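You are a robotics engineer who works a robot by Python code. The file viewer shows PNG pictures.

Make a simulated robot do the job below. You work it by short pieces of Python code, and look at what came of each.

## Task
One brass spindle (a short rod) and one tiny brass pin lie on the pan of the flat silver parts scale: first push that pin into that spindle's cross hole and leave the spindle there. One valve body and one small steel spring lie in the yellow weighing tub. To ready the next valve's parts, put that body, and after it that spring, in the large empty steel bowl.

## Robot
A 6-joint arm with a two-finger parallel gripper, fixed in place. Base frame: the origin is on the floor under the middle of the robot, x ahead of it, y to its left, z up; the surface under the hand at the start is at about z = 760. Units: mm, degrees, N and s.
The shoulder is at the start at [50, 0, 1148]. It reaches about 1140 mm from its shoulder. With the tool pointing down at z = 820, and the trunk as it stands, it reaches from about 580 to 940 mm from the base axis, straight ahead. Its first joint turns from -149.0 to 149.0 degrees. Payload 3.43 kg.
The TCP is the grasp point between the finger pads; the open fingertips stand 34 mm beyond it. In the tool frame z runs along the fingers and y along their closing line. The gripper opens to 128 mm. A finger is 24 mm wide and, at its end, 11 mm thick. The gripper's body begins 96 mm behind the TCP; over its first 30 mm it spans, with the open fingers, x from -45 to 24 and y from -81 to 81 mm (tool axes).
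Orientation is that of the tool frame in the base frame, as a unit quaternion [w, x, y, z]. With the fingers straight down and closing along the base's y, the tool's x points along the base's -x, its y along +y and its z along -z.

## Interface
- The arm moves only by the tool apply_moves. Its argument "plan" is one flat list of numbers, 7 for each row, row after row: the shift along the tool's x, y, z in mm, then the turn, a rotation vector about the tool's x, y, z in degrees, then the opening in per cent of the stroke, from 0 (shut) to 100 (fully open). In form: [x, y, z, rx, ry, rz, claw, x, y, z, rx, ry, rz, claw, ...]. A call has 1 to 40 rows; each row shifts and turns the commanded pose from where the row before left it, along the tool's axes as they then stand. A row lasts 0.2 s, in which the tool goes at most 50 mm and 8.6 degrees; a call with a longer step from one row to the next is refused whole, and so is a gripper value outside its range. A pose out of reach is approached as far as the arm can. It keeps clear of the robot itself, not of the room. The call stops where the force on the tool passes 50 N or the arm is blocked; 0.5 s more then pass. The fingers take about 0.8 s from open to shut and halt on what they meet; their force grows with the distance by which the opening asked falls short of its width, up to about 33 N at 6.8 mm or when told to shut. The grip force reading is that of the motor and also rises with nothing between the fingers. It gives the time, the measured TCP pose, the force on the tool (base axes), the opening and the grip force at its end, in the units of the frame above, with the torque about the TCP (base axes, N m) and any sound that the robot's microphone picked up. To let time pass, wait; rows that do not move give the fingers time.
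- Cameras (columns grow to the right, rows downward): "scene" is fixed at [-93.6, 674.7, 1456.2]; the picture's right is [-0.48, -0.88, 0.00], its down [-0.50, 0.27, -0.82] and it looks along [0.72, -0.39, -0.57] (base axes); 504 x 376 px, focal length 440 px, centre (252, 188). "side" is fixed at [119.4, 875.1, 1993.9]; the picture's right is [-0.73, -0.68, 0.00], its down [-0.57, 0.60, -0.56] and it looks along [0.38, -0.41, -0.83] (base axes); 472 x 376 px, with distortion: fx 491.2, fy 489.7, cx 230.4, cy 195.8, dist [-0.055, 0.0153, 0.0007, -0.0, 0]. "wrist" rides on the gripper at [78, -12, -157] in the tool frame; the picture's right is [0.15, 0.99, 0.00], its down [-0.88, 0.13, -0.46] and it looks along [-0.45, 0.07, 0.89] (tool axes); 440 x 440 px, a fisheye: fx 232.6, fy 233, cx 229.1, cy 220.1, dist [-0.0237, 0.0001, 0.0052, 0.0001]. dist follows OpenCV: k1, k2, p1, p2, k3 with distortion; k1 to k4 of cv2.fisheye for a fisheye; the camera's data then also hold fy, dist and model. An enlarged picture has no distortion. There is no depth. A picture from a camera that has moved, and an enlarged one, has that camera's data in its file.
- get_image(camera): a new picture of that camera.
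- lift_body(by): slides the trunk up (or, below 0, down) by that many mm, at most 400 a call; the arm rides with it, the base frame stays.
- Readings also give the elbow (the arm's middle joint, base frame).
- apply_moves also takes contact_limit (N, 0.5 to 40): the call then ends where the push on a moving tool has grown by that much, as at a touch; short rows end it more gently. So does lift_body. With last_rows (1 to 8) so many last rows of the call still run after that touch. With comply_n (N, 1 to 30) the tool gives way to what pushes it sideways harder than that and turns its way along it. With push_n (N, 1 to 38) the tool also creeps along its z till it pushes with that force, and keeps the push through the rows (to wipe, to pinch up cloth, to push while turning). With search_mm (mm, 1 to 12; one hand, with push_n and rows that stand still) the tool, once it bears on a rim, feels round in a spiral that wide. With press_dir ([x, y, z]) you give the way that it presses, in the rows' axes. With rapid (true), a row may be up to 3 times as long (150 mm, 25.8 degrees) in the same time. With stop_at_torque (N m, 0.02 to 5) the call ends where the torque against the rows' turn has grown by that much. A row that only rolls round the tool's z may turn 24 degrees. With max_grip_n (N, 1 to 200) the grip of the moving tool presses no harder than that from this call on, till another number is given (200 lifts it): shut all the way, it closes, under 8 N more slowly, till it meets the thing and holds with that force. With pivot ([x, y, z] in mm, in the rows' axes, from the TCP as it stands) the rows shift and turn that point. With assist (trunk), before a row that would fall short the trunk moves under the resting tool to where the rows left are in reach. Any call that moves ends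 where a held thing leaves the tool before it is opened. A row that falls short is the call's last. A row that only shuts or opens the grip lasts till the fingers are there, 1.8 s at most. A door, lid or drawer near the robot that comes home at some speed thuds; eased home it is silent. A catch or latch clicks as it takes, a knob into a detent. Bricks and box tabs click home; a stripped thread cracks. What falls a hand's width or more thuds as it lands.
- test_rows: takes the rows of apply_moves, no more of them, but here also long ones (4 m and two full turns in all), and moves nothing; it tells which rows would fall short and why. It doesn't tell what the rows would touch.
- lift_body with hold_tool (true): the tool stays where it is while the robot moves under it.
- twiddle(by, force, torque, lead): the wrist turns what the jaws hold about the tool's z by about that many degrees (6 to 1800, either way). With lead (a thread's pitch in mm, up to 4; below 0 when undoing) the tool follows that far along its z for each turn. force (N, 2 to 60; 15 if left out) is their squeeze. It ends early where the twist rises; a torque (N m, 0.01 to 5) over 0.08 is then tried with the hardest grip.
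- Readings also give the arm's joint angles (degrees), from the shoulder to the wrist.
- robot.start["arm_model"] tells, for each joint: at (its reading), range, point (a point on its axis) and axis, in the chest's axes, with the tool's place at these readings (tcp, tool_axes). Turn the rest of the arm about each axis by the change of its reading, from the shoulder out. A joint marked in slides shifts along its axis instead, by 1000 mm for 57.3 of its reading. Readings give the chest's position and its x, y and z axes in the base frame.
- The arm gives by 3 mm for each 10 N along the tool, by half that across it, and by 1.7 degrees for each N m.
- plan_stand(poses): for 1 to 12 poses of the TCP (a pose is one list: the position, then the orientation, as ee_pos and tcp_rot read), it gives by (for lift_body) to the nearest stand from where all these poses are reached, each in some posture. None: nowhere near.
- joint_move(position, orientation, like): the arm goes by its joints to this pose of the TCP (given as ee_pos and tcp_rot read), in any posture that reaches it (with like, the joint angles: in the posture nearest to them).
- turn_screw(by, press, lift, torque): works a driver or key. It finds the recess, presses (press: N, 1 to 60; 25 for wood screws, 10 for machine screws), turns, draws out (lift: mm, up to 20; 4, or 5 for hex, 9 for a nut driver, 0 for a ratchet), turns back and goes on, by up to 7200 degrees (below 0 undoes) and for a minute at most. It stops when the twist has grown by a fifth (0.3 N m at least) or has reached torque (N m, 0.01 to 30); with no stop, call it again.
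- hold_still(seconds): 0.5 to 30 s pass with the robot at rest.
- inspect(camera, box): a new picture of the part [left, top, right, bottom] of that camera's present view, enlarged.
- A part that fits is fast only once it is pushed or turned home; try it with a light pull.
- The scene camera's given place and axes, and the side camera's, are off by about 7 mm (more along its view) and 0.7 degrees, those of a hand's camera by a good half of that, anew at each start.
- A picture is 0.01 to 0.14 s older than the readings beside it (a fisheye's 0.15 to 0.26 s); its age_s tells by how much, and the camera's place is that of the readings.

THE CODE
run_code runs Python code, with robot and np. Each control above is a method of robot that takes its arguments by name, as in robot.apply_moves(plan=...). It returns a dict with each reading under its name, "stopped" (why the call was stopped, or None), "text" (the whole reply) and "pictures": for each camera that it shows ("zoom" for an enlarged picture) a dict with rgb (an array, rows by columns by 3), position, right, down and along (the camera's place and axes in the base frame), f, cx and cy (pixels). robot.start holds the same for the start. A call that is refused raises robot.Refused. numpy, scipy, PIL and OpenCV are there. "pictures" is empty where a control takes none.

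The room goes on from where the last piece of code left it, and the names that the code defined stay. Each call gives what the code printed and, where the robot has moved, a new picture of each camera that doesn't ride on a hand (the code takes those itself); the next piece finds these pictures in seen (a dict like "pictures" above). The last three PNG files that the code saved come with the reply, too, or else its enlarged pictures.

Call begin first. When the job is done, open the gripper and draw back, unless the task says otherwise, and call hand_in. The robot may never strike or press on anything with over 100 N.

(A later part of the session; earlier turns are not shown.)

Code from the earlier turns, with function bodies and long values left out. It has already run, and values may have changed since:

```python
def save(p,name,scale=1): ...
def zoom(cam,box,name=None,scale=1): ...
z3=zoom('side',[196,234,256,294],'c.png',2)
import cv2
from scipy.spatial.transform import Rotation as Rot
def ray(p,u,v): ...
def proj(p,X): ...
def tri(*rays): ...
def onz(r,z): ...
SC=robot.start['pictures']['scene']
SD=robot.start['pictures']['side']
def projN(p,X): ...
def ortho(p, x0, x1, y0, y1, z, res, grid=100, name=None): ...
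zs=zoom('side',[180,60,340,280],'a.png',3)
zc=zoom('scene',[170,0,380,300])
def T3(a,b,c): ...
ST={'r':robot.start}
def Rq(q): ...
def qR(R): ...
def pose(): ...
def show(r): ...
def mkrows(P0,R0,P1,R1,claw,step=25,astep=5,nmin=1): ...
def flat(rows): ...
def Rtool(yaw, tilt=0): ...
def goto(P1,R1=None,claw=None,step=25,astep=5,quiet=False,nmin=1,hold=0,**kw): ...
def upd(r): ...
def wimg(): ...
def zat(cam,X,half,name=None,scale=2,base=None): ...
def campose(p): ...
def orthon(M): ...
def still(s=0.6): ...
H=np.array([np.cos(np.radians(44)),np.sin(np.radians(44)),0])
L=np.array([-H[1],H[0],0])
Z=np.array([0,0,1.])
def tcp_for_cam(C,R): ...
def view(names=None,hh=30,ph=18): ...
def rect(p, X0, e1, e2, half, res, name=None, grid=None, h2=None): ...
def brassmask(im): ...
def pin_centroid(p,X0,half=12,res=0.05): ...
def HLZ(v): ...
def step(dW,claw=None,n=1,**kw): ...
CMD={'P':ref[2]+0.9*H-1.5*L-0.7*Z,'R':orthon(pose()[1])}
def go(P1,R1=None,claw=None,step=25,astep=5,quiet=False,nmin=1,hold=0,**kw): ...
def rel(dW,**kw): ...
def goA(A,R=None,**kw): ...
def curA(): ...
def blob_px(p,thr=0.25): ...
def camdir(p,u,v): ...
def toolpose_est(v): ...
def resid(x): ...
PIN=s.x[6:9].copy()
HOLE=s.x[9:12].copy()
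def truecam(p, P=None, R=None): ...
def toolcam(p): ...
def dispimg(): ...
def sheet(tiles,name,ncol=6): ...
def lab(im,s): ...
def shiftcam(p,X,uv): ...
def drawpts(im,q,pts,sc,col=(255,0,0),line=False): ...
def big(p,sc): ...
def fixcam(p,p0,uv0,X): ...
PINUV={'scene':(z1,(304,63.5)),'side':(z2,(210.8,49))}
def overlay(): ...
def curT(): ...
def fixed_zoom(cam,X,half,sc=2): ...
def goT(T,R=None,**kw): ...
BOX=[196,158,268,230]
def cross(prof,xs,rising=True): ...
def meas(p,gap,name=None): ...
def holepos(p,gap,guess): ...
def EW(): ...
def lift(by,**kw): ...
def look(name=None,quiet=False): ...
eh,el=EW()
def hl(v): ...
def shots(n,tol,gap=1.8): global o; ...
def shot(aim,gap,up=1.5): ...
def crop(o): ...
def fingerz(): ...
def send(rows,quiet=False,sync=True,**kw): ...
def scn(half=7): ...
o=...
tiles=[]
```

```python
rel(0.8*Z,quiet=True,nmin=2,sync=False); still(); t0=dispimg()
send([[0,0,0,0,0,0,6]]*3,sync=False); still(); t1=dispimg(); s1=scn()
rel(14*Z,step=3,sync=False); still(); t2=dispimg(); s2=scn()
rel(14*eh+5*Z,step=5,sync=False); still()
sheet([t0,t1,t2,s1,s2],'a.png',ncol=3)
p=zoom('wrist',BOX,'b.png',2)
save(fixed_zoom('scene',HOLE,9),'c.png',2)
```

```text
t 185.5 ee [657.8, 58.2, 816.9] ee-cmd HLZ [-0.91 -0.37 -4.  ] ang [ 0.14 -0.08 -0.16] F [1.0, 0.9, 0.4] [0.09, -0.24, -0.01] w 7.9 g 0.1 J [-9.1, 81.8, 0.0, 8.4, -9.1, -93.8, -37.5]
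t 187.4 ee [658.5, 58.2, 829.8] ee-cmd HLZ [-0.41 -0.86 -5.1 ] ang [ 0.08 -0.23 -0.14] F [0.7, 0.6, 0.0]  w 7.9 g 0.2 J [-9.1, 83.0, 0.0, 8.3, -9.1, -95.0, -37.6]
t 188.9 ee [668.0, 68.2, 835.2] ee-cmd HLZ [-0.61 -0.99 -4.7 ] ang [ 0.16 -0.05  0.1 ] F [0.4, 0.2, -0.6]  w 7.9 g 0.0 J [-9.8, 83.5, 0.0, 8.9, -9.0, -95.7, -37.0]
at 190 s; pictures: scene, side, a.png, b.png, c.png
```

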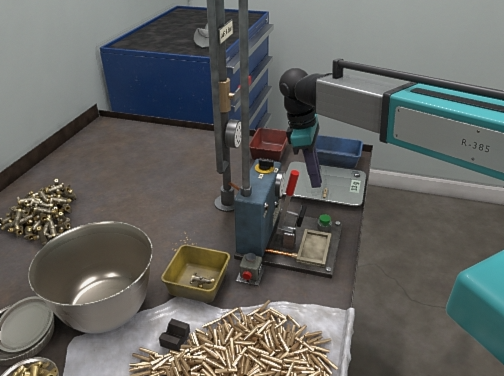

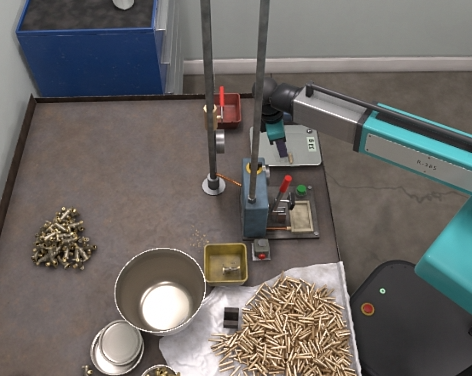

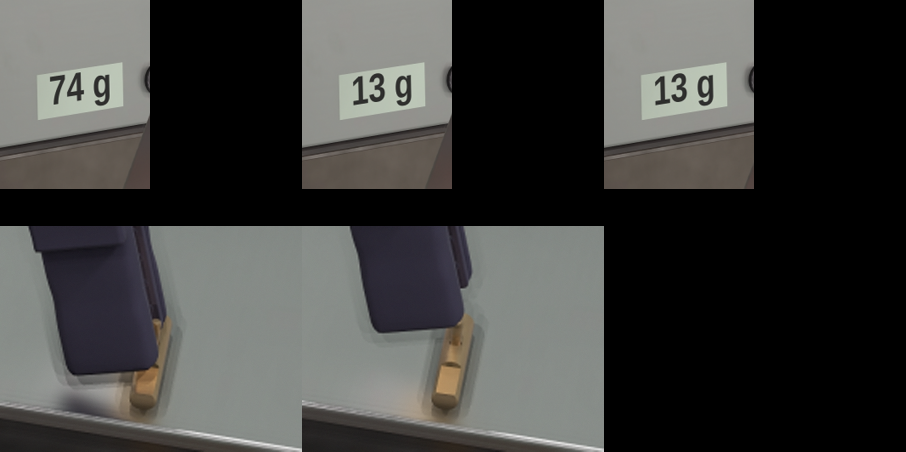

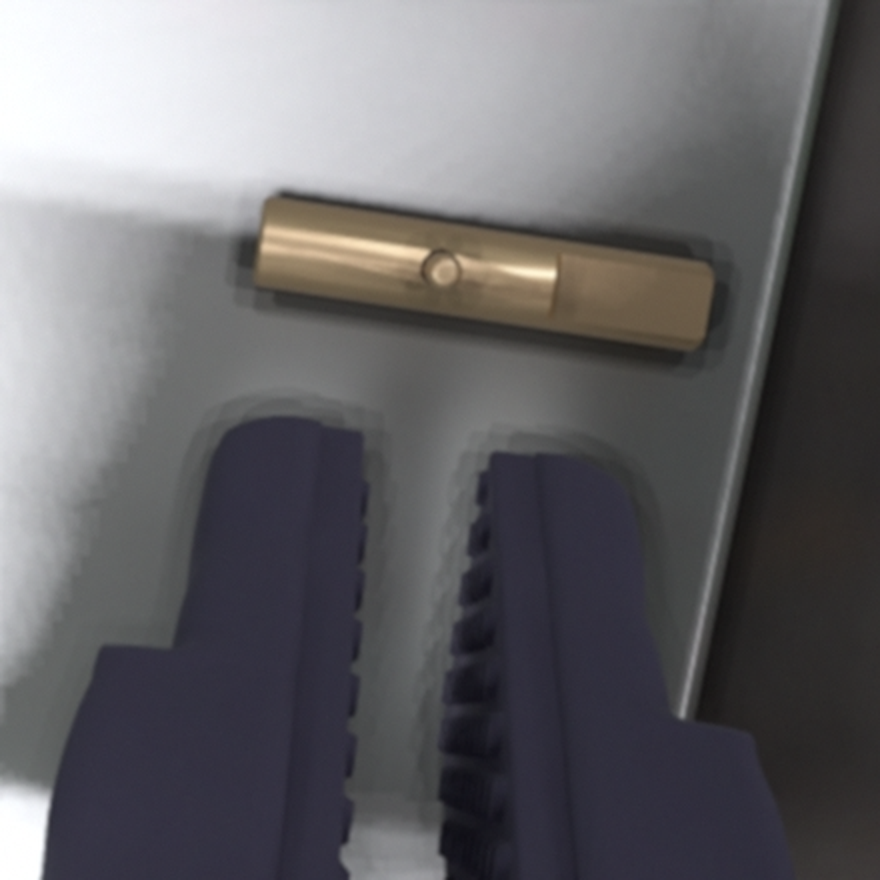

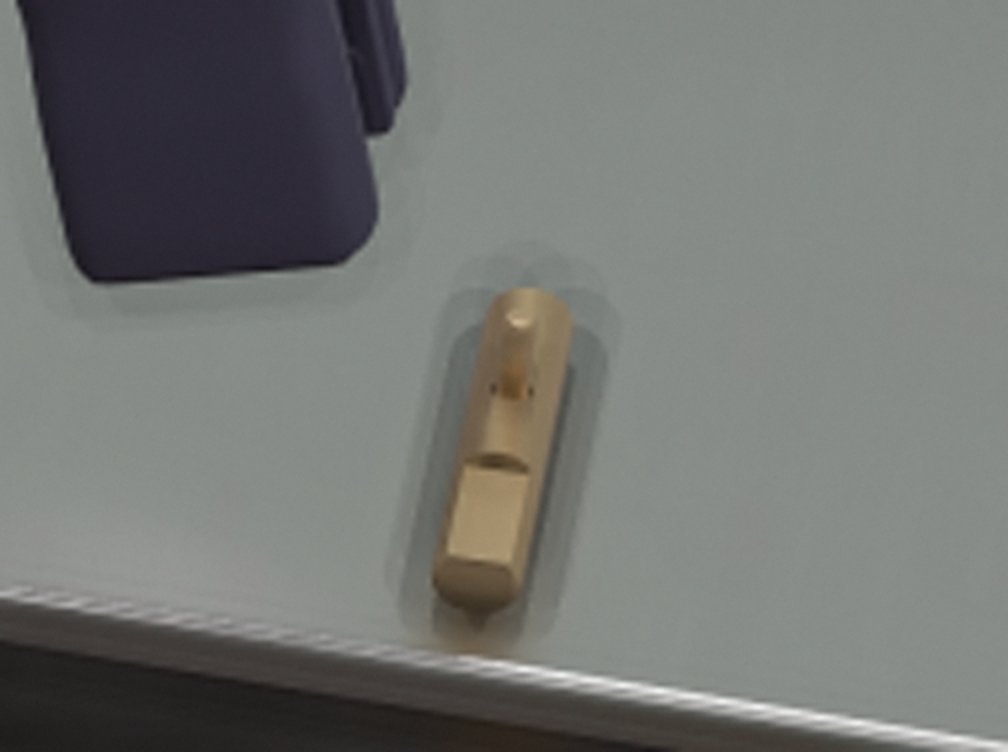

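```python
CMD['P']=CMD['P']+np.array([0,0,-4.7])-0.6*H-0.8*L
before=fixed_zoom('scene',HOLE,9)
RV=Rtool(46,0)
rel(15*Z,claw=0,hold=2)
go(HOLE+20*H+(34+28)*Z,RV,step=10,astep=3); still()
p=zoom('wrist',[196,140,268,212],'b.png',2); q=truecam(p,CMD['P'],CMD['R'])
rect(q,HOLE+5.6*Z,L,H,12,0.03,'a.png',grid=1)
p2=zat('wrist',HOLE,15,'c.png')
```

```text
t 190.2 ee [667.4, 68.0, 848.5] ee-cmd HLZ [-0.58  0.08 -1.7 ] ang [ 0.09 -0.21  0.01] F [-0.1, 0.2, 0.6] [-0.19, 0.13, 0.68] w 0.6 g 0.0 J [-9.8, 84.7, 0.0, 8.8, -9.0, -96.8, -37.2]
t 191.9 ee [659.3, 59.1, 846.7] ee-cmd HLZ [-0.29  0.51 -1.01] ang [-0.06 -0.15 -0.2 ] F [-0.4, 0.0, 1.5]  w 0.6 g 0.1 J [-5.6, 84.8, 0.0, 5.4, -0.1, -84.8, -40.3]
at 192 s; pictures: scene, side, b.png, a.png, c.png
```

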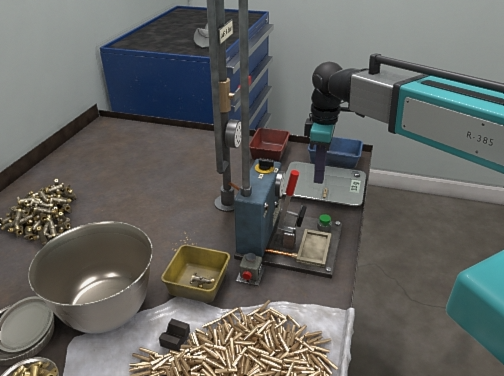

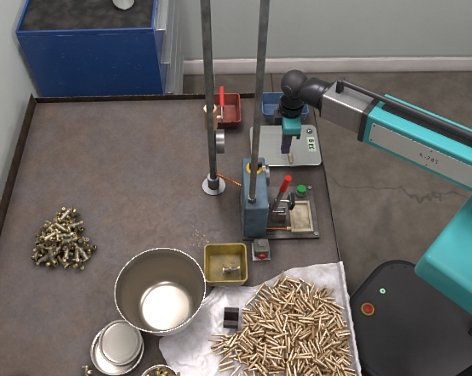

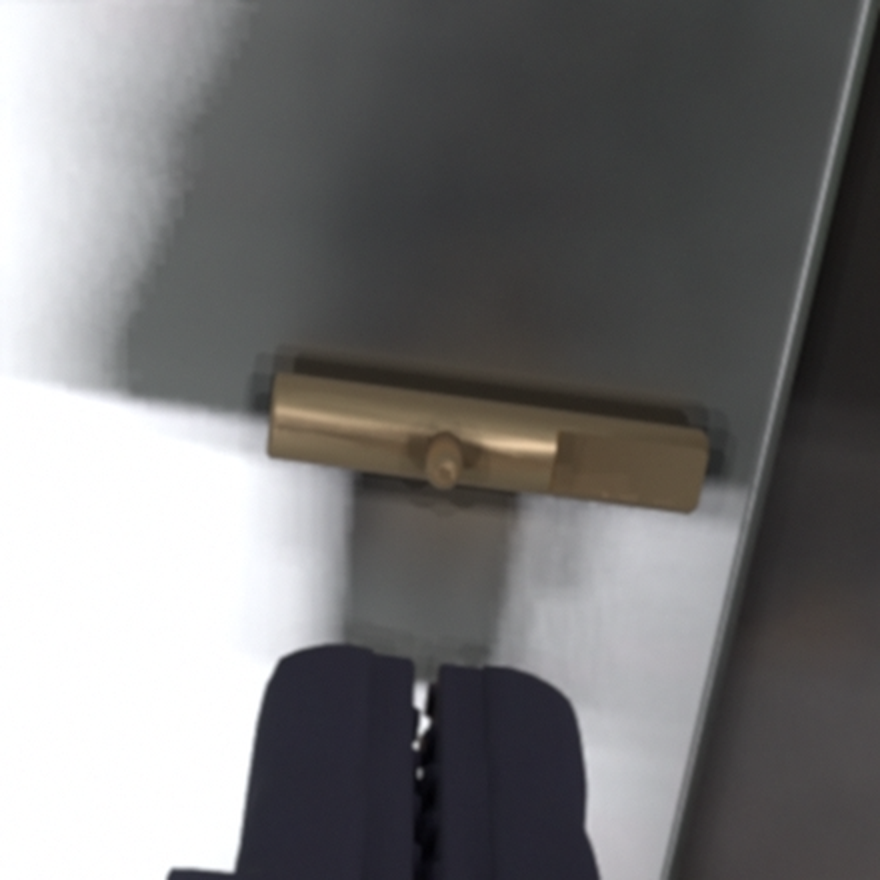

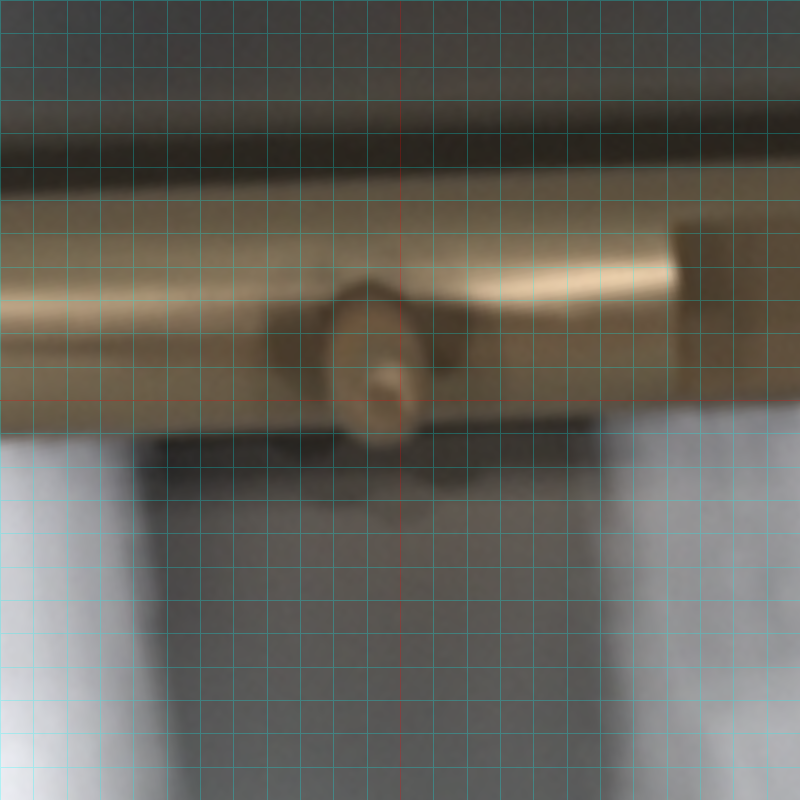

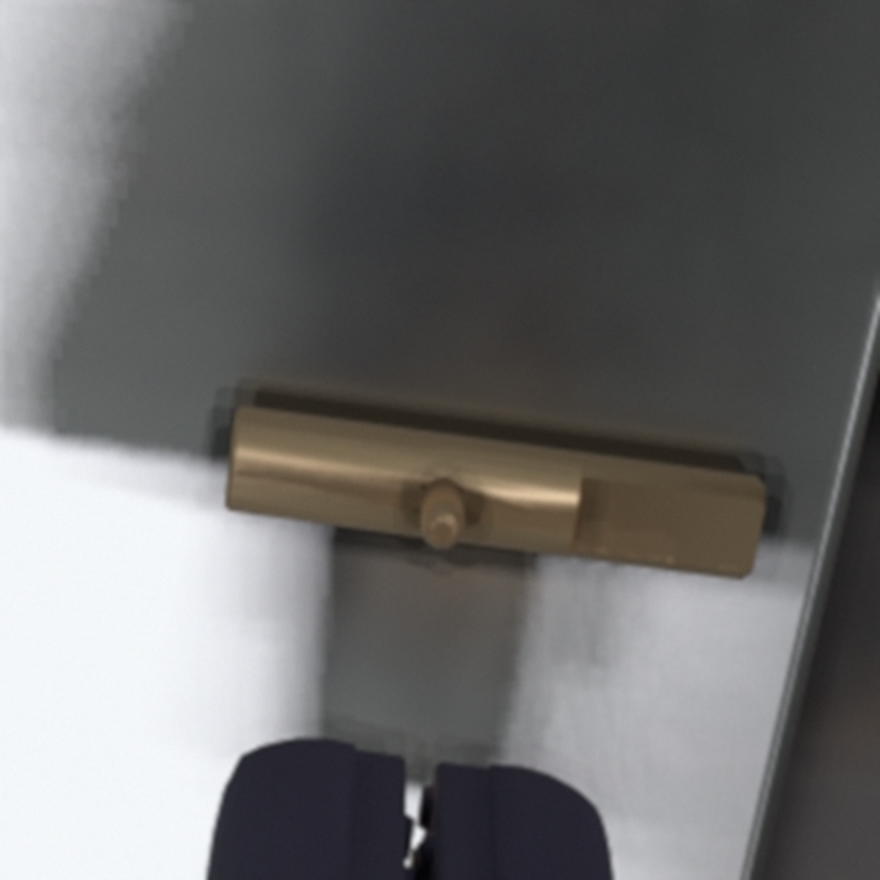

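```python
TOP=HOLE-0.4*L+5.6*Z
go(TOP-4.8*L+(34+10)*Z,RV,step=8,claw=0,hold=3,max_grip_n=200)
go(TOP-4.8*L+(34+2.5)*Z,RV,step=2,contact_limit=3)
def fingerrow():
    q=fixed_zoom('scene',HOLE,9); g=q['rgb'].astype(float)
    col=g[:,205:225].mean((1,2)); y=np.where(col[:300]<70)[0].max()
    return cross(col[y-12:y+12],np.arange(y-12,y+12)+.5),q
tiles=[]
for k in range(16):
    rel(-0.9*Z,quiet=True,nmin=2,sync=False); r=still(0.8); fr,q=fingerrow()
    print('cmd tip z %.1f'%(CMD['P'][2]-34),'ee %.1f'%(r['ee_pos'][2]-34),'F',r['mean force'],'finger mm %.2f'%(fr/6.35))
    if k%3==0: tiles.append(lab(big(q,0.6),'%.1f N'%r['mean force'][2]))
    if r['mean force'][2]>18 or np.hypot(*r['mean force'][:2])>4: break
tiles.append(dispimg()); sheet(tiles,'a.png',ncol=3); save(q,'b.png',2)
```

```text
t 193.9 ee [648.3, 42.0, 834.7] ee-cmd HLZ [-0.08  1.05 -0.61] ang [-0.11 -0.04 -0.2 ] F [-0.4, -0.1, 0.4] [0.07, 0.17, 0.09] w 0.6 g 0.0 J [-4.1, 83.5, 0.0, 4.8, -0.1, -83.5, -41.8]
t 195.0 ee [649.0, 41.9, 826.0] ee-cmd HLZ [ 0.35  0.49 -1.81] ang [-0.11 -0.04 -0.2 ] F [0.0, 0.7, 1.3]  w 0.6 g 0.0 J [-4.1, 82.8, 0.0, 4.9, -0.1, -82.8, -41.8]
cmd tip z 792.9 ee 792.2 F [-0.03, -0.17, 1.15] finger mm 26.55
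cmd tip z 792.0 ee 792.0 F [0.21, -0.32, 2.32] finger mm 26.81
cmd tip z 791.1 ee 791.9 F [0.22, -0.31, 2.85] finger mm 26.85
cmd tip z 790.2 ee 791.7 F [0.32, -0.25, 4.77] finger mm 26.96
cmd tip z 789.3 ee 792.1 F [0.47, 0.02, 7.04] finger mm 27.19
cmd tip z 788.4 ee 792.1 F [0.4, -0.4, 7.56] finger mm 27.22
cmd tip z 787.5 ee 792.0 F [0.33, 0.12, 9.92] finger mm 27.31
cmd tip z 786.6 ee 791.8 F [0.16, -0.4, 12.11] finger mm 27.39
cmd tip z 785.7 ee 791.7 F [0.5, -0.04, 14.92] finger mm 27.51
cmd tip z 784.8 ee 791.7 F [0.29, -0.04, 14.73] finger mm 27.53
cmd tip z 783.9 ee 791.6 F [0.29, -0.11, 17.0] finger mm 27.63
cmd tip z 783.0 ee 791.4 F [0.39, -0.11, 19.59] finger mm 27.70
at 216 s; pictures: scene, side, a.png, b.png
```

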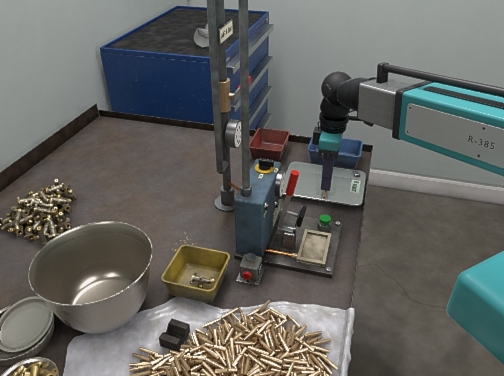

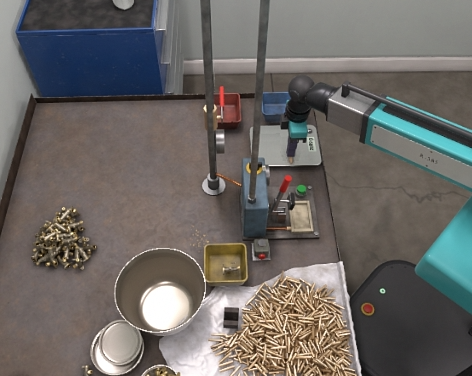

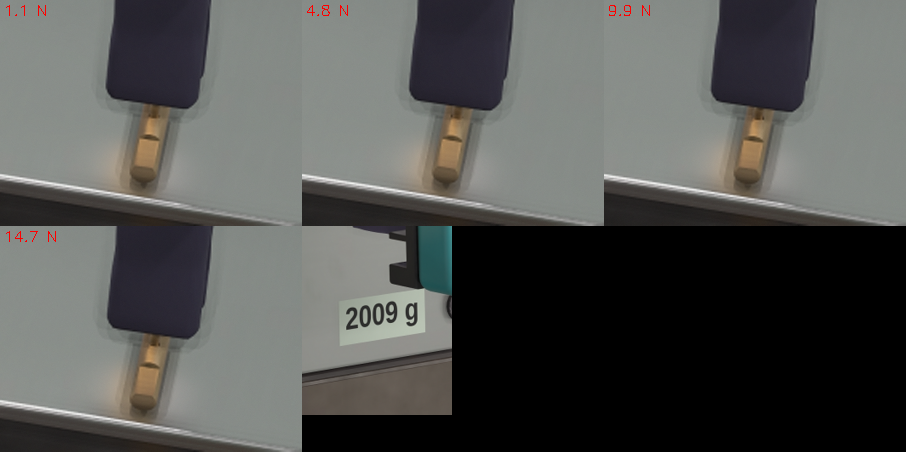

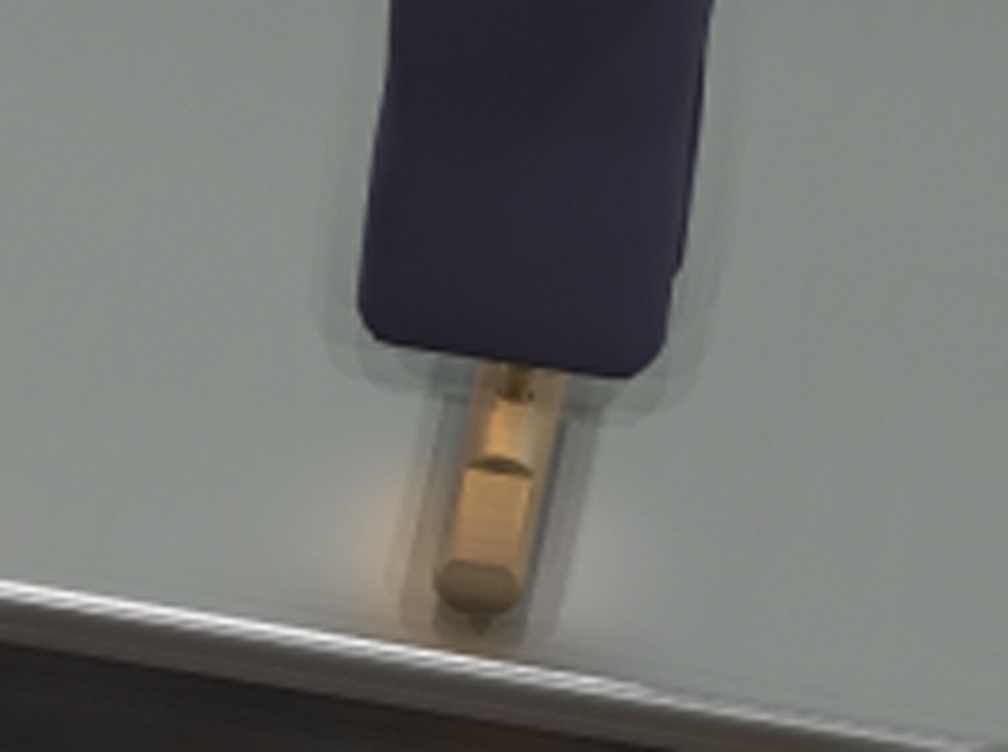

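```python
for k in range(6):
    rel(-0.9*Z,quiet=True,nmin=2,sync=False); r=still(0.8); fr,q=fingerrow()
    print('cmd tip z %.1f'%(CMD['P'][2]-34),'ee %.1f'%(r['ee_pos'][2]-34),'F',r['mean force'],'finger mm %.2f'%(fr/6.35))
    if r['mean force'][2]>28.5 or np.hypot(*r['mean force'][:2])>4: break
t0=dispimg()
for k in range(12):
    rel(1.8*Z,quiet=True,nmin=2,sync=False); r=still(0.8); fr,q=fingerrow()
    print('up cmd tip z %.1f'%(CMD['P'][2]-34),'ee %.1f'%(r['ee_pos'][2]-34),'F',r['mean force'],'finger mm %.2f'%(fr/6.35))
    if r['mean force'][2]<0.5: break
rel(8*Z,step=2,sync=False); rel(22*H+12*Z,step=8); still()
after=fixed_zoom('scene',HOLE,9)
sheet([big(before,2)[200:700,350:700],big(after,2)[200:700,350:700],t0,dispimg()],'a.png',ncol=4)
p2=zat('wrist',HOLE,15,'c.png')
```

```text
cmd tip z 782.1 ee 791.4 F [0.23, -0.07, 19.33] finger mm 27.71
cmd tip z 781.2 ee 791.0 F [0.37, -0.06, 20.46] finger mm 28.26
cmd tip z 780.3 ee 789.1 F [0.68, -0.05, 20.3] finger mm 29.34
cmd tip z 779.4 ee 788.5 F [0.97, -0.15, 20.08] finger mm 29.97
cmd tip z 778.5 ee 788.3 F [0.6, -0.01, 21.54] finger mm 30.19
cmd tip z 777.6 ee 788.3 F [1.07, -0.32, 22.34] finger mm 30.18
up cmd tip z 779.4 ee 788.3 F [0.64, -0.11, 19.91] finger mm 30.13
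up cmd tip z 781.2 ee 788.4 F [0.34, -0.27, 15.53] finger mm 29.99
up cmd tip z 783.0 ee 788.5 F [0.33, 0.07, 12.54] finger mm 29.92
up cmd tip z 784.8 ee 788.8 F [0.64, -0.57, 8.0] finger mm 29.72
up cmd tip z 786.6 ee 789.1 F [0.05, 0.02, 3.46] finger mm 29.47
up cmd tip z 788.4 ee 789.0 F [-0.06, 0.04, 1.32] finger mm 29.22
up cmd tip z 790.2 ee 791.1 F [0.16, -0.15, 0.04] finger mm 28.09
t 236.4 ee [648.9, 42.2, 832.8] ee-cmd HLZ [0.49 0.78 0.59] ang [ 0.03 -0.36 -0.1 ] F [0.7, 0.3, -0.4]  w 0.6 g 0.1 J [-4.0, 83.3, 0.0, 4.8, 0.0, -83.1, -41.9]
t 237.7 ee [663.8, 56.4, 845.1] ee-cmd HLZ [-0.93  0.64  0.89] ang [ 0.03 -0.36 -0.1 ] F [-0.6, 0.0, 0.5]  w 0.6 g 0.0 J [-5.3, 84.7, 0.0, 5.7, -0.1, -84.4, -40.6]
at 238 s; pictures: scene, side, a.png, c.png
```

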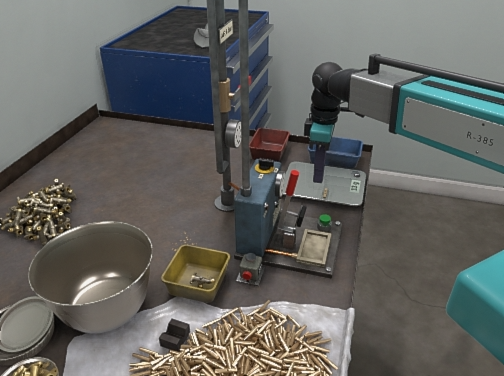

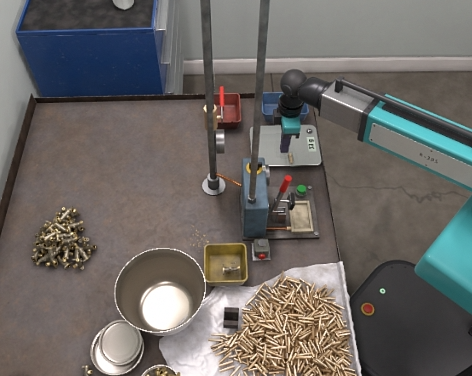

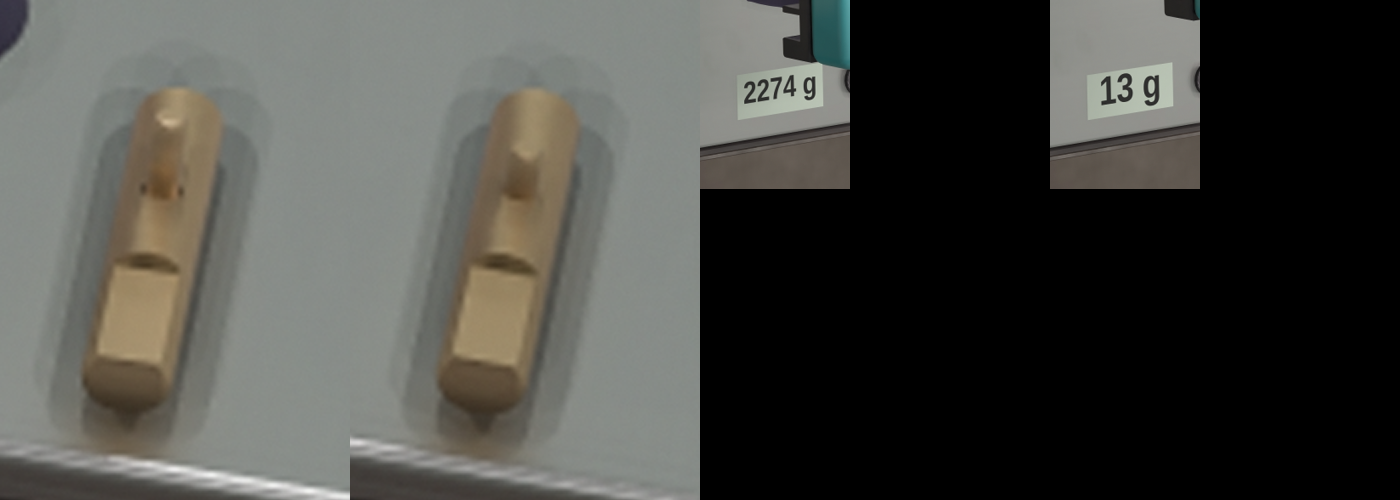

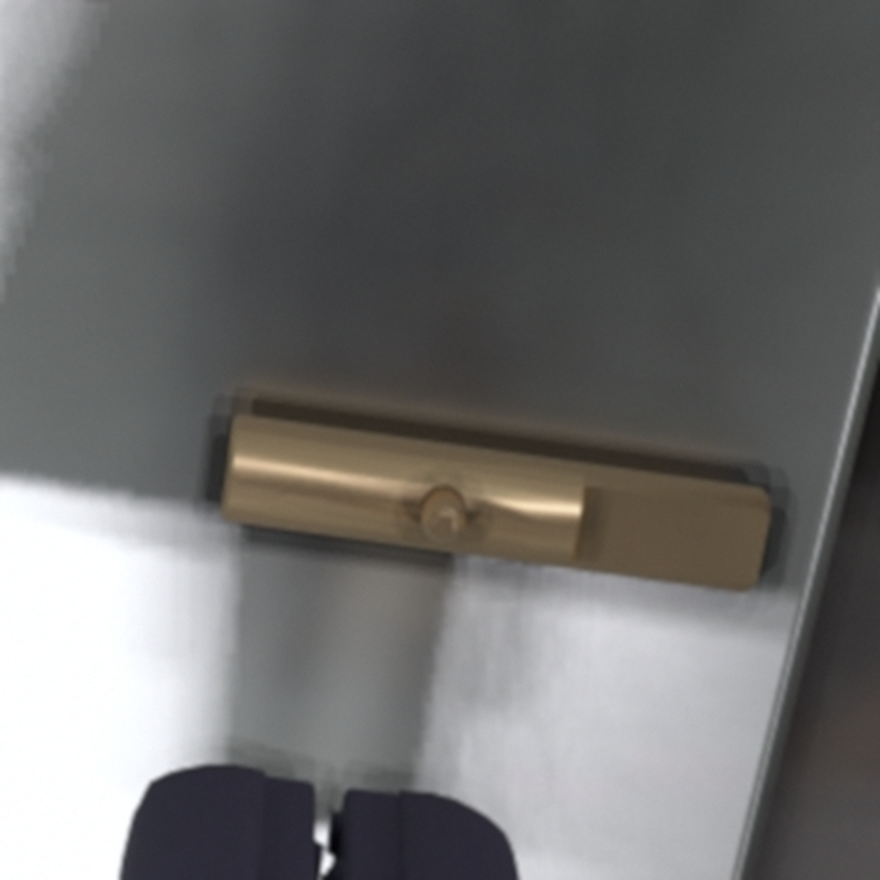

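```python
mid=after
TOP=HOLE-0.4*L-0.4*H+3.1*Z
go(TOP-4.8*L+(34+12)*Z,RV,step=8)
go(TOP-4.8*L+(34+3)*Z,RV,step=2,contact_limit=3)
for k in range(30):
    f=ST['r']['wrist_force'][2]
    rel(-(1.6 if 3<f<15 else 0.9)*Z,quiet=True,nmin=2,sync=False); r=still(0.8); fr,q=fingerrow()
    print('cmd tip z %.1f'%(CMD['P'][2]-34),'ee %.1f'%(r['ee_pos'][2]-34),'F',r['mean force'],'finger mm %.2f'%(fr/6.35))
    if r['mean force'][2]>31 or np.hypot(*r['mean force'][:2])>4: break
t0=dispimg(); save(q,'b.png',2)
for k in range(14):
    rel(2.0*Z,quiet=True,nmin=2,sync=False); r=still(0.6); fr,q=fingerrow()
    print('up cmd tip z %.1f'%(CMD['P'][2]-34),'ee %.1f'%(r['ee_pos'][2]-34),'F',r['mean force'],'finger mm %.2f'%(fr/6.35))
    if r['mean force'][2]<0.5: break
rel(8*Z,step=2,sync=False); rel(22*H+12*Z,step=8); still()
after=fixed_zoom('scene',HOLE,9)
sheet([big(x,2)[200:700,350:700] for x in (before,mid,after)]+[np.vstack([t0,dispimg()])],'a.png',ncol=4)
p2=zat('wrist',HOLE,15,'c.png')
```

```text
t 239.5 ee [649.1, 41.7, 835.2] ee-cmd HLZ [0.68 0.28 0.39] ang [ 0.03 -0.36 -0.1 ] F [0.1, -0.1, -0.6]  w 0.6 g 0.0 J [-4.0, 83.6, 0.0, 4.7, 0.0, -83.3, -41.9]
t 240.8 ee [649.0, 41.3, 826.7] ee-cmd HLZ [0.33 0.06 0.89] ang [ 0.03 -0.36 -0.1 ] F [0.5, -0.1, 0.5]  w 0.6 g 0.0 J [-4.0, 82.8, 0.0, 4.8, 0.0, -82.5, -41.9]
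cmd tip z 790.9 ee 792.5 F [0.02, -0.23, -0.24] finger mm 27.40
cmd tip z 790.0 ee 790.8 F [0.16, 0.12, -0.21] finger mm 28.31
cmd tip z 789.1 ee 790.8 F [0.02, -0.09, -0.01] finger mm 28.30
cmd tip z 788.2 ee 789.6 F [-0.08, -0.12, -0.08] finger mm 28.81
cmd tip z 787.3 ee 789.3 F [0.36, 0.27, 2.42] finger mm 29.03
cmd tip z 786.4 ee 789.2 F [-0.04, -0.08, 3.25] finger mm 29.16
cmd tip z 784.8 ee 788.1 F [0.51, -0.01, 7.29] finger mm 29.83
cmd tip z 783.2 ee 787.9 F [-0.05, -0.3, 9.92] finger mm 30.06
cmd tip z 781.6 ee 787.9 F [-0.2, 0.16, 13.01] finger mm 30.19
cmd tip z 780.0 ee 787.8 F [0.35, -0.27, 15.29] finger mm 30.27
cmd tip z 779.1 ee 789.2 F [0.08, -0.37, 17.21] finger mm 30.11
cmd tip z 778.2 ee 788.9 F [0.13, -0.43, 19.3] finger mm 30.43
cmd tip z 777.3 ee 788.7 F [0.77, 0.08, 22.08] finger mm 30.57
cmd tip z 776.4 ee 788.7 F [1.15, -0.45, 21.86] finger mm 30.57
cmd tip z 775.5 ee 787.6 F [0.93, -0.03, 24.11] finger mm 30.68
cmd tip z 774.6 ee 787.4 F [0.18, -1.63, 26.8] finger mm 30.85
cmd tip z 773.7 ee 787.4 F [0.23, -1.88, 26.34] finger mm 30.86
cmd tip z 772.8 ee 787.3 F [0.16, -2.03, 28.95] finger mm 31.02
cmd tip z 771.9 ee 787.1 F [-1.35, -1.42, 31.52] finger mm 31.09
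up cmd tip z 773.9 ee 787.4 F [0.92, -0.13, 27.38] finger mm 30.89
up cmd tip z 775.9 ee 787.6 F [0.31, -1.3, 21.63] finger mm 30.94
up cmd tip z 777.9 ee 787.9 F [0.94, -0.24, 17.61] finger mm 30.68
up cmd tip z 779.9 ee 788.1 F [-0.84, 0.39, 15.28] finger mm 30.42
up cmd tip z 781.9 ee 787.9 F [0.41, 0.1, 10.42] finger mm 30.31
up cmd tip z 783.9 ee 788.2 F [-0.27, 0.0, 5.44] finger mm 29.95
up cmd tip z 785.9 ee 789.2 F [0.17, -0.16, 2.8] finger mm 29.86
up cmd tip z 787.9 ee 789.9 F [0.16, -0.12, -0.37] finger mm 29.08
t 283.9 ee [647.4, 40.9, 832.5] ee-cmd HLZ [-1.09  0.88  2.59] ang [-0.02 -0.26 -0.1 ] F [-0.8, 0.2, -0.1]  w 0.2 g 0.1 J [-4.0, 83.3, 0.0, 4.7, 0.0, -83.0, -41.9]
t 285.0 ee [664.1, 55.9, 845.6] ee-cmd HLZ [-0.66  0.07  3.69] ang [-0.02 -0.26 -0.1 ] F [0.2, -0.2, 1.1]  w 0.2 g 0.0 J [-5.3, 84.6, 0.0, 5.6, -0.1, -84.3, -40.6]
at 286 s; pictures: scene, side, b.png, a.png, c.png
```

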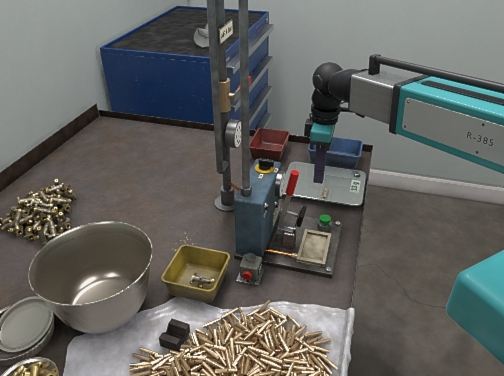

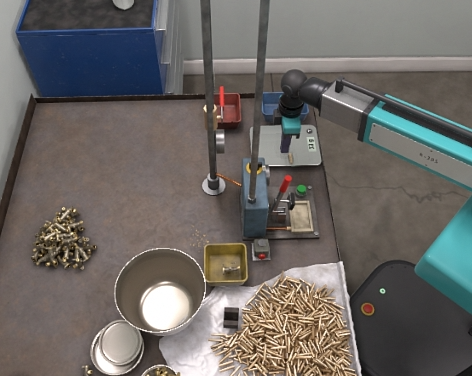

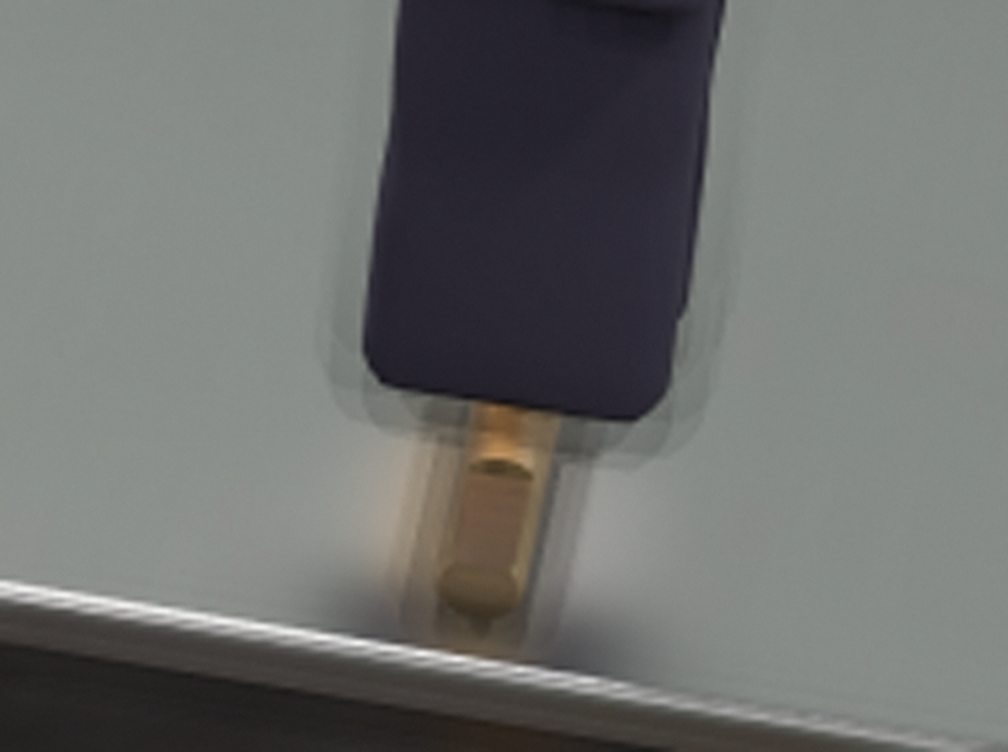

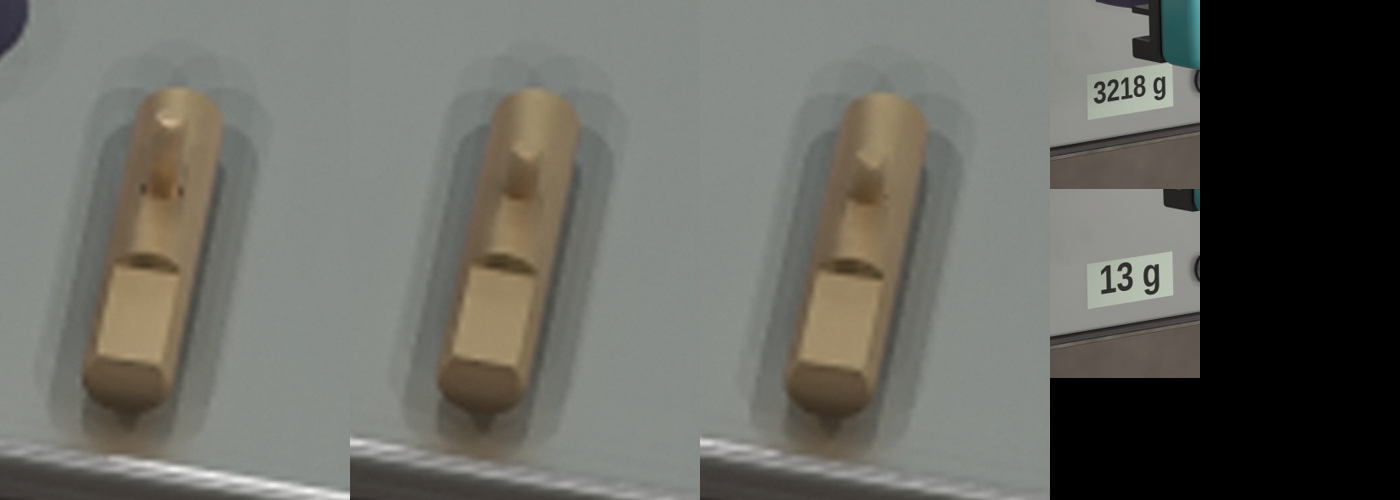

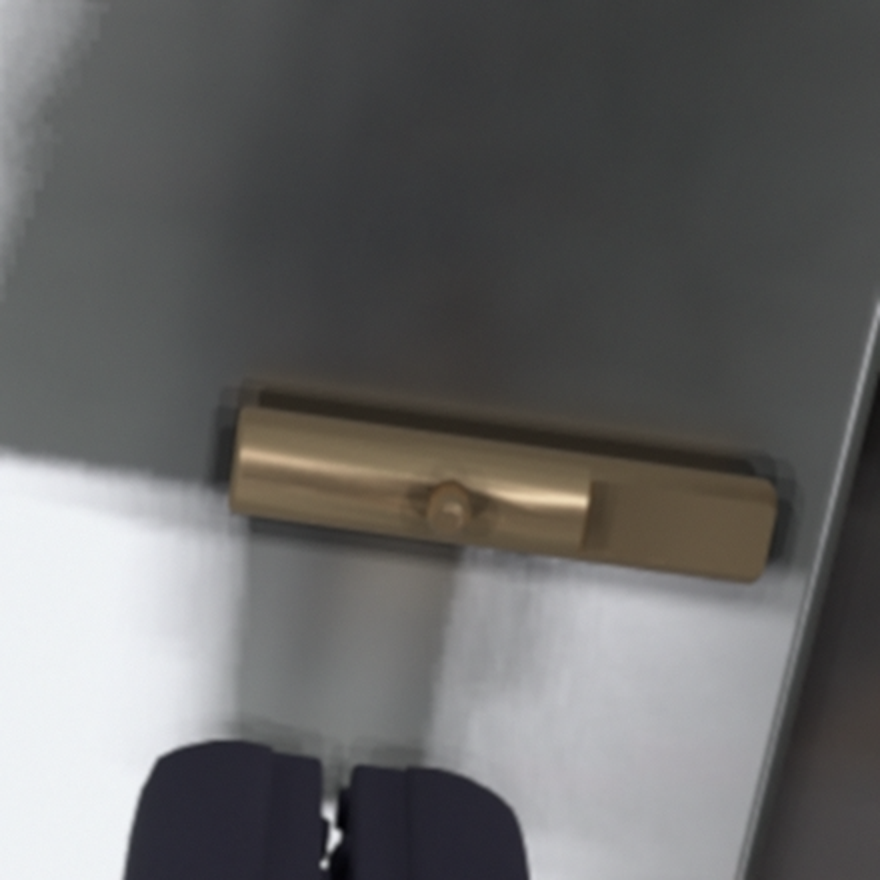

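```python
CMD['P']=CMD['P']+2.5*Z
go([660,30,1000],Rtool(20,0),claw=25,step=25)
still()
for nm,cam in (('scene',SC),('side',SD)):
    for z in (935,1100,1300,1400,1500):
        print(nm,z,proj(cam,[568,325,z]),proj(cam,[759,279,z]))
zt1=zoom('scene',[150,232,240,312],'a.png',2); zt2=zoom('side',[100,225,280,345],'b.png',2)
w=wimg(); save(w,'w.png',2)
```

```text
t 287.5 ee [660.5, 29.6, 1000.5] ee-cmd HLZ [ 0.08 -0.64  0.5 ] ang [ 0.29 -0.3   0.15] F [0.2, 0.4, -0.2]  w 32.5 g 0.1 J [-2.8, 99.1, 0.0, 5.6, 0.2, -98.8, -17.3]
scene 935 [248.61 187.66] [228.36 142.97]
scene 1100 [248.22 114.84] [226.07  77.46]
scene 1300 [247.61   0.35] [222.61 -21.25]
scene 1400 [247.22 -72.11] [220.51 -81.18]
scene 1500 [ 246.75 -158.66] [ 218.09 -150.32]
side 935 [249.14 198.76] [209.07 149.88]
side 1100 [251.39 159.29] [206.74 108.07]
side 1300 [254.91  96.78] [203.15  43.48]
side 1400 [257.13  57.07] [200.95   3.42]
side 1500 [259.77   9.61] [198.38 -43.51]
at 288 s; pictures: scene, side, a.png, b.png, w.png
```

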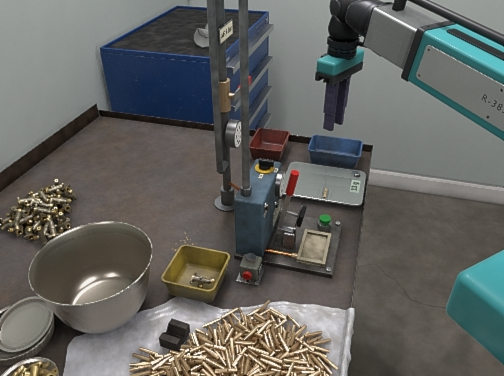

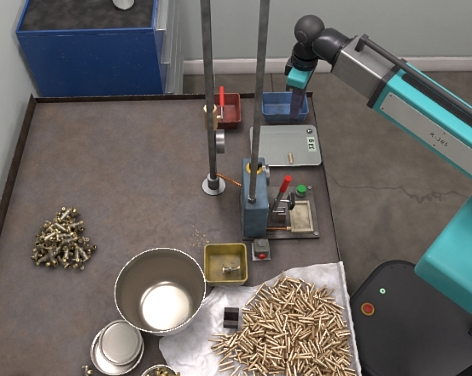

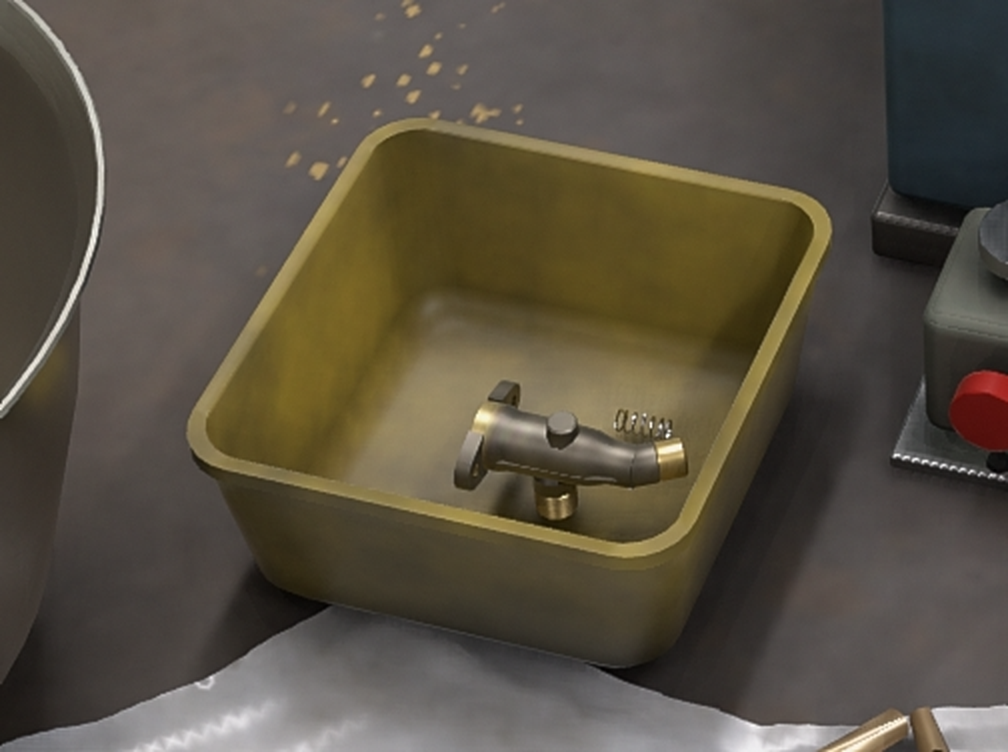

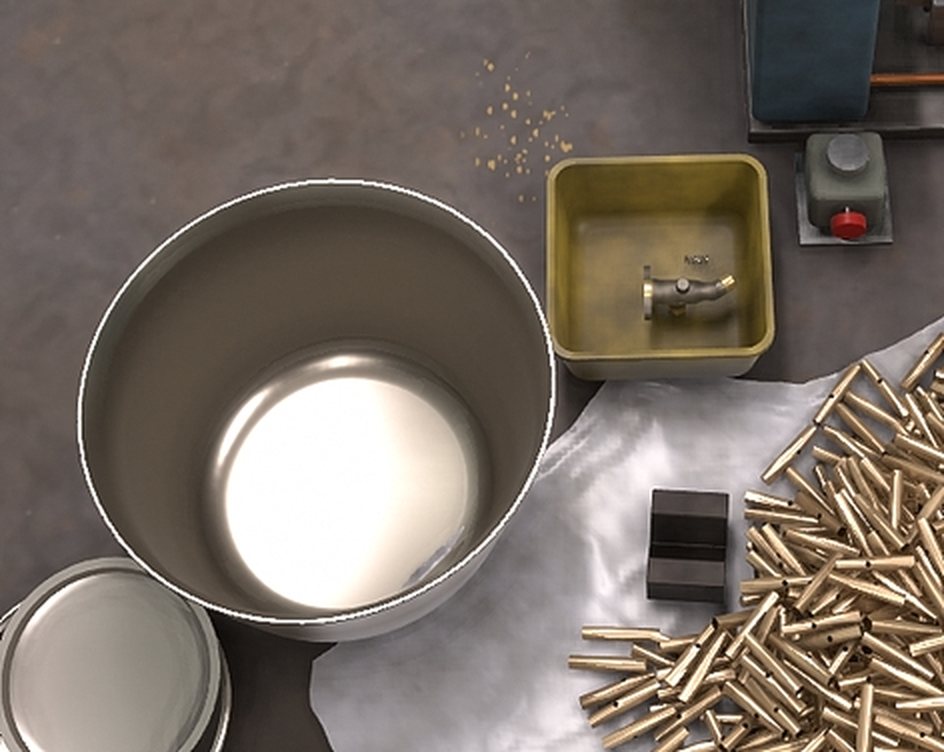

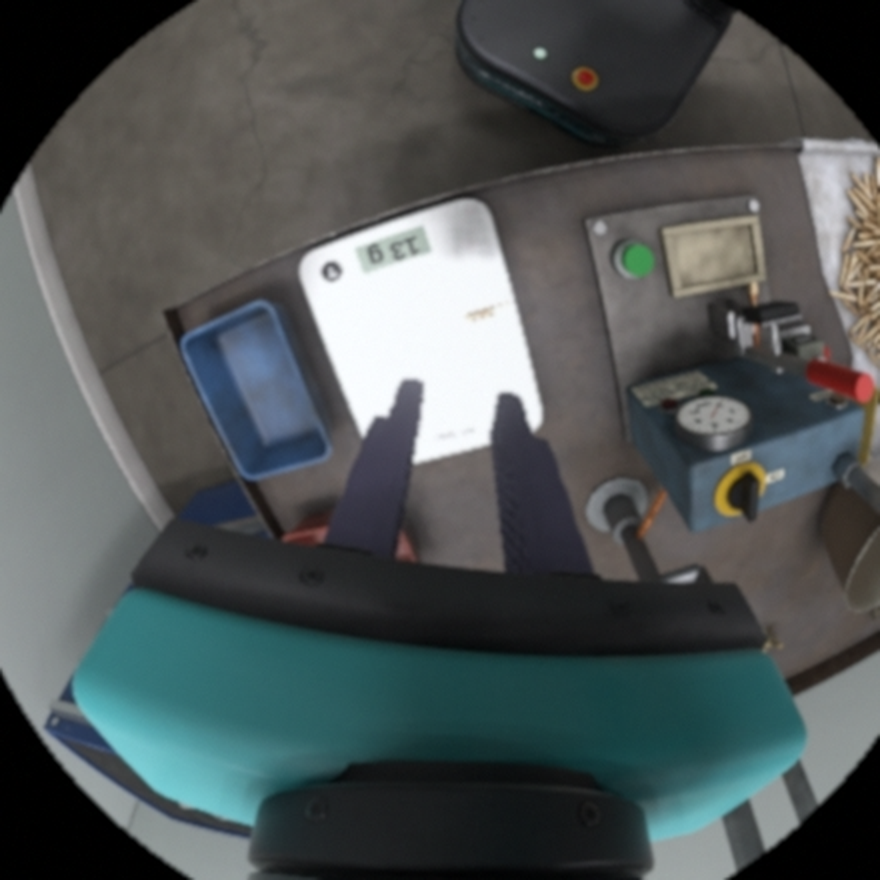

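```python
def fs(p): return fixcam(p,*PINUV['scene'],PIN)
def fd(p): return fixcam(p,*PINUV['side'],PIN)
def T2(a,b,pa=zt1,pb=z3): 
    X,e=tri(ray(fs(pa),a[0]/2,a[1]/2),ray(fd(pb),b[0]/2,b[1]/2)); return X,HLZ(X),e
print('boss top',T2((562,422),(522,423)))
print('nozzle',T2((686,456),(640,414)))
print('spring',T2((645,424),(556,367)))
print('rim far-left',T2((398,130),(218,135)))
print('rim far-right',T2((815,205),(705,132)))
print('rim near-left',T2((200,445),(222,585)))
print('rim near-right',T2((660,552),(725,575)))
X,e=tri(ray(fs(zc),540/2.5,595/2.5),ray(fd(zs),667/3,705/3)); print('pole1',X,HLZ(X),e)
X,e=tri(ray(fs(zc),506/2.5,625/2.5),ray(fd(zs),627/3,762/3)); print('box corner far',X,HLZ(X),e)
X,e=tri(ray(fs(zc),590/2.5,640/2.5),ray(fd(zs),748/3,762/3)); print('box corner near',X,HLZ(X),e)
def pol(r,az,z): return np.array([r*np.cos(np.radians(az)),r*np.sin(np.radians(az)),z])
def path(wps,claw,step=25,astep=5):
    rows=[];P,R=CMD['P'],CMD['R']
    for P1,R1 in wps:
        rows+=mkrows(P,R,np.array(P1,float),R1,claw,step,astep); P,R=np.array(P1,float),R1
    return rows
wps=[(pol(600,2,1080),Rtool(10,0)),(pol(538,2,1108),Rtool(2,0))]+[(pol(538,a_,1108),Rtool(a_,0)) for a_ in range(5,46,3)]
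print(robot.test_rows(plan=flat(path(wps,25)))['text'])
```

```text
boss top (array([521.96, 454.03, 780.3 ]), array([690.86, -35.98, 780.3 ]), array([0.32, 0.32]))
nozzle (array([507.7 , 431.16, 770.99]), array([664.71, -42.53, 770.99]), array([0.04, 0.04]))
spring (array([533.71, 430.24, 756.67]), array([682.79, -61.25, 756.67]), array([0.08, 0.08]))
rim far-left (array([614.35, 454.59, 793.91]), array([757.71, -99.76, 793.91]), array([1.04, 1.04]))
rim far-right (array([531.67, 385.54, 807.25]), array([650.27, -91.99, 807.25]), array([0.73, 0.73]))
rim near-left (array([536.43, 530.82, 798.25]), array([754.62,   9.2 , 798.25]), array([0.39, 0.39]))
rim near-right (array([459.98, 457.36, 800.59]), array([648.6 ,   9.47, 800.59]), array([0.26, 0.26]))
pole1 [569.54 319.83 928.67] [ 631.87 -165.56  928.67] [1.93 1.93]
box corner far [567.34 349.33 913.89] [ 650.77 -142.82  913.89] [0.8 0.8]
box corner near [519.74 311.41 920.09] [ 590.19 -137.03  920.09] [0.32 0.32]
would fall short: row 3, 4, 5, 6, 7, 8, 10, 11, 12, 13, 14, 15, 16, 17, 18, 19, 20, 21, 22, 23, 24, 25, 26, 27, 28, 29, 30, 31, 32, 33, 34, 35, 36 (row 3: the arm would meet the robot's body; short by 6.0 mm and 1.0 degrees; no clear posture reaches the last pose from here; with assist the robot looks for a place from which the rows are in reach)
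at 288 s; pictures: scene, side
```

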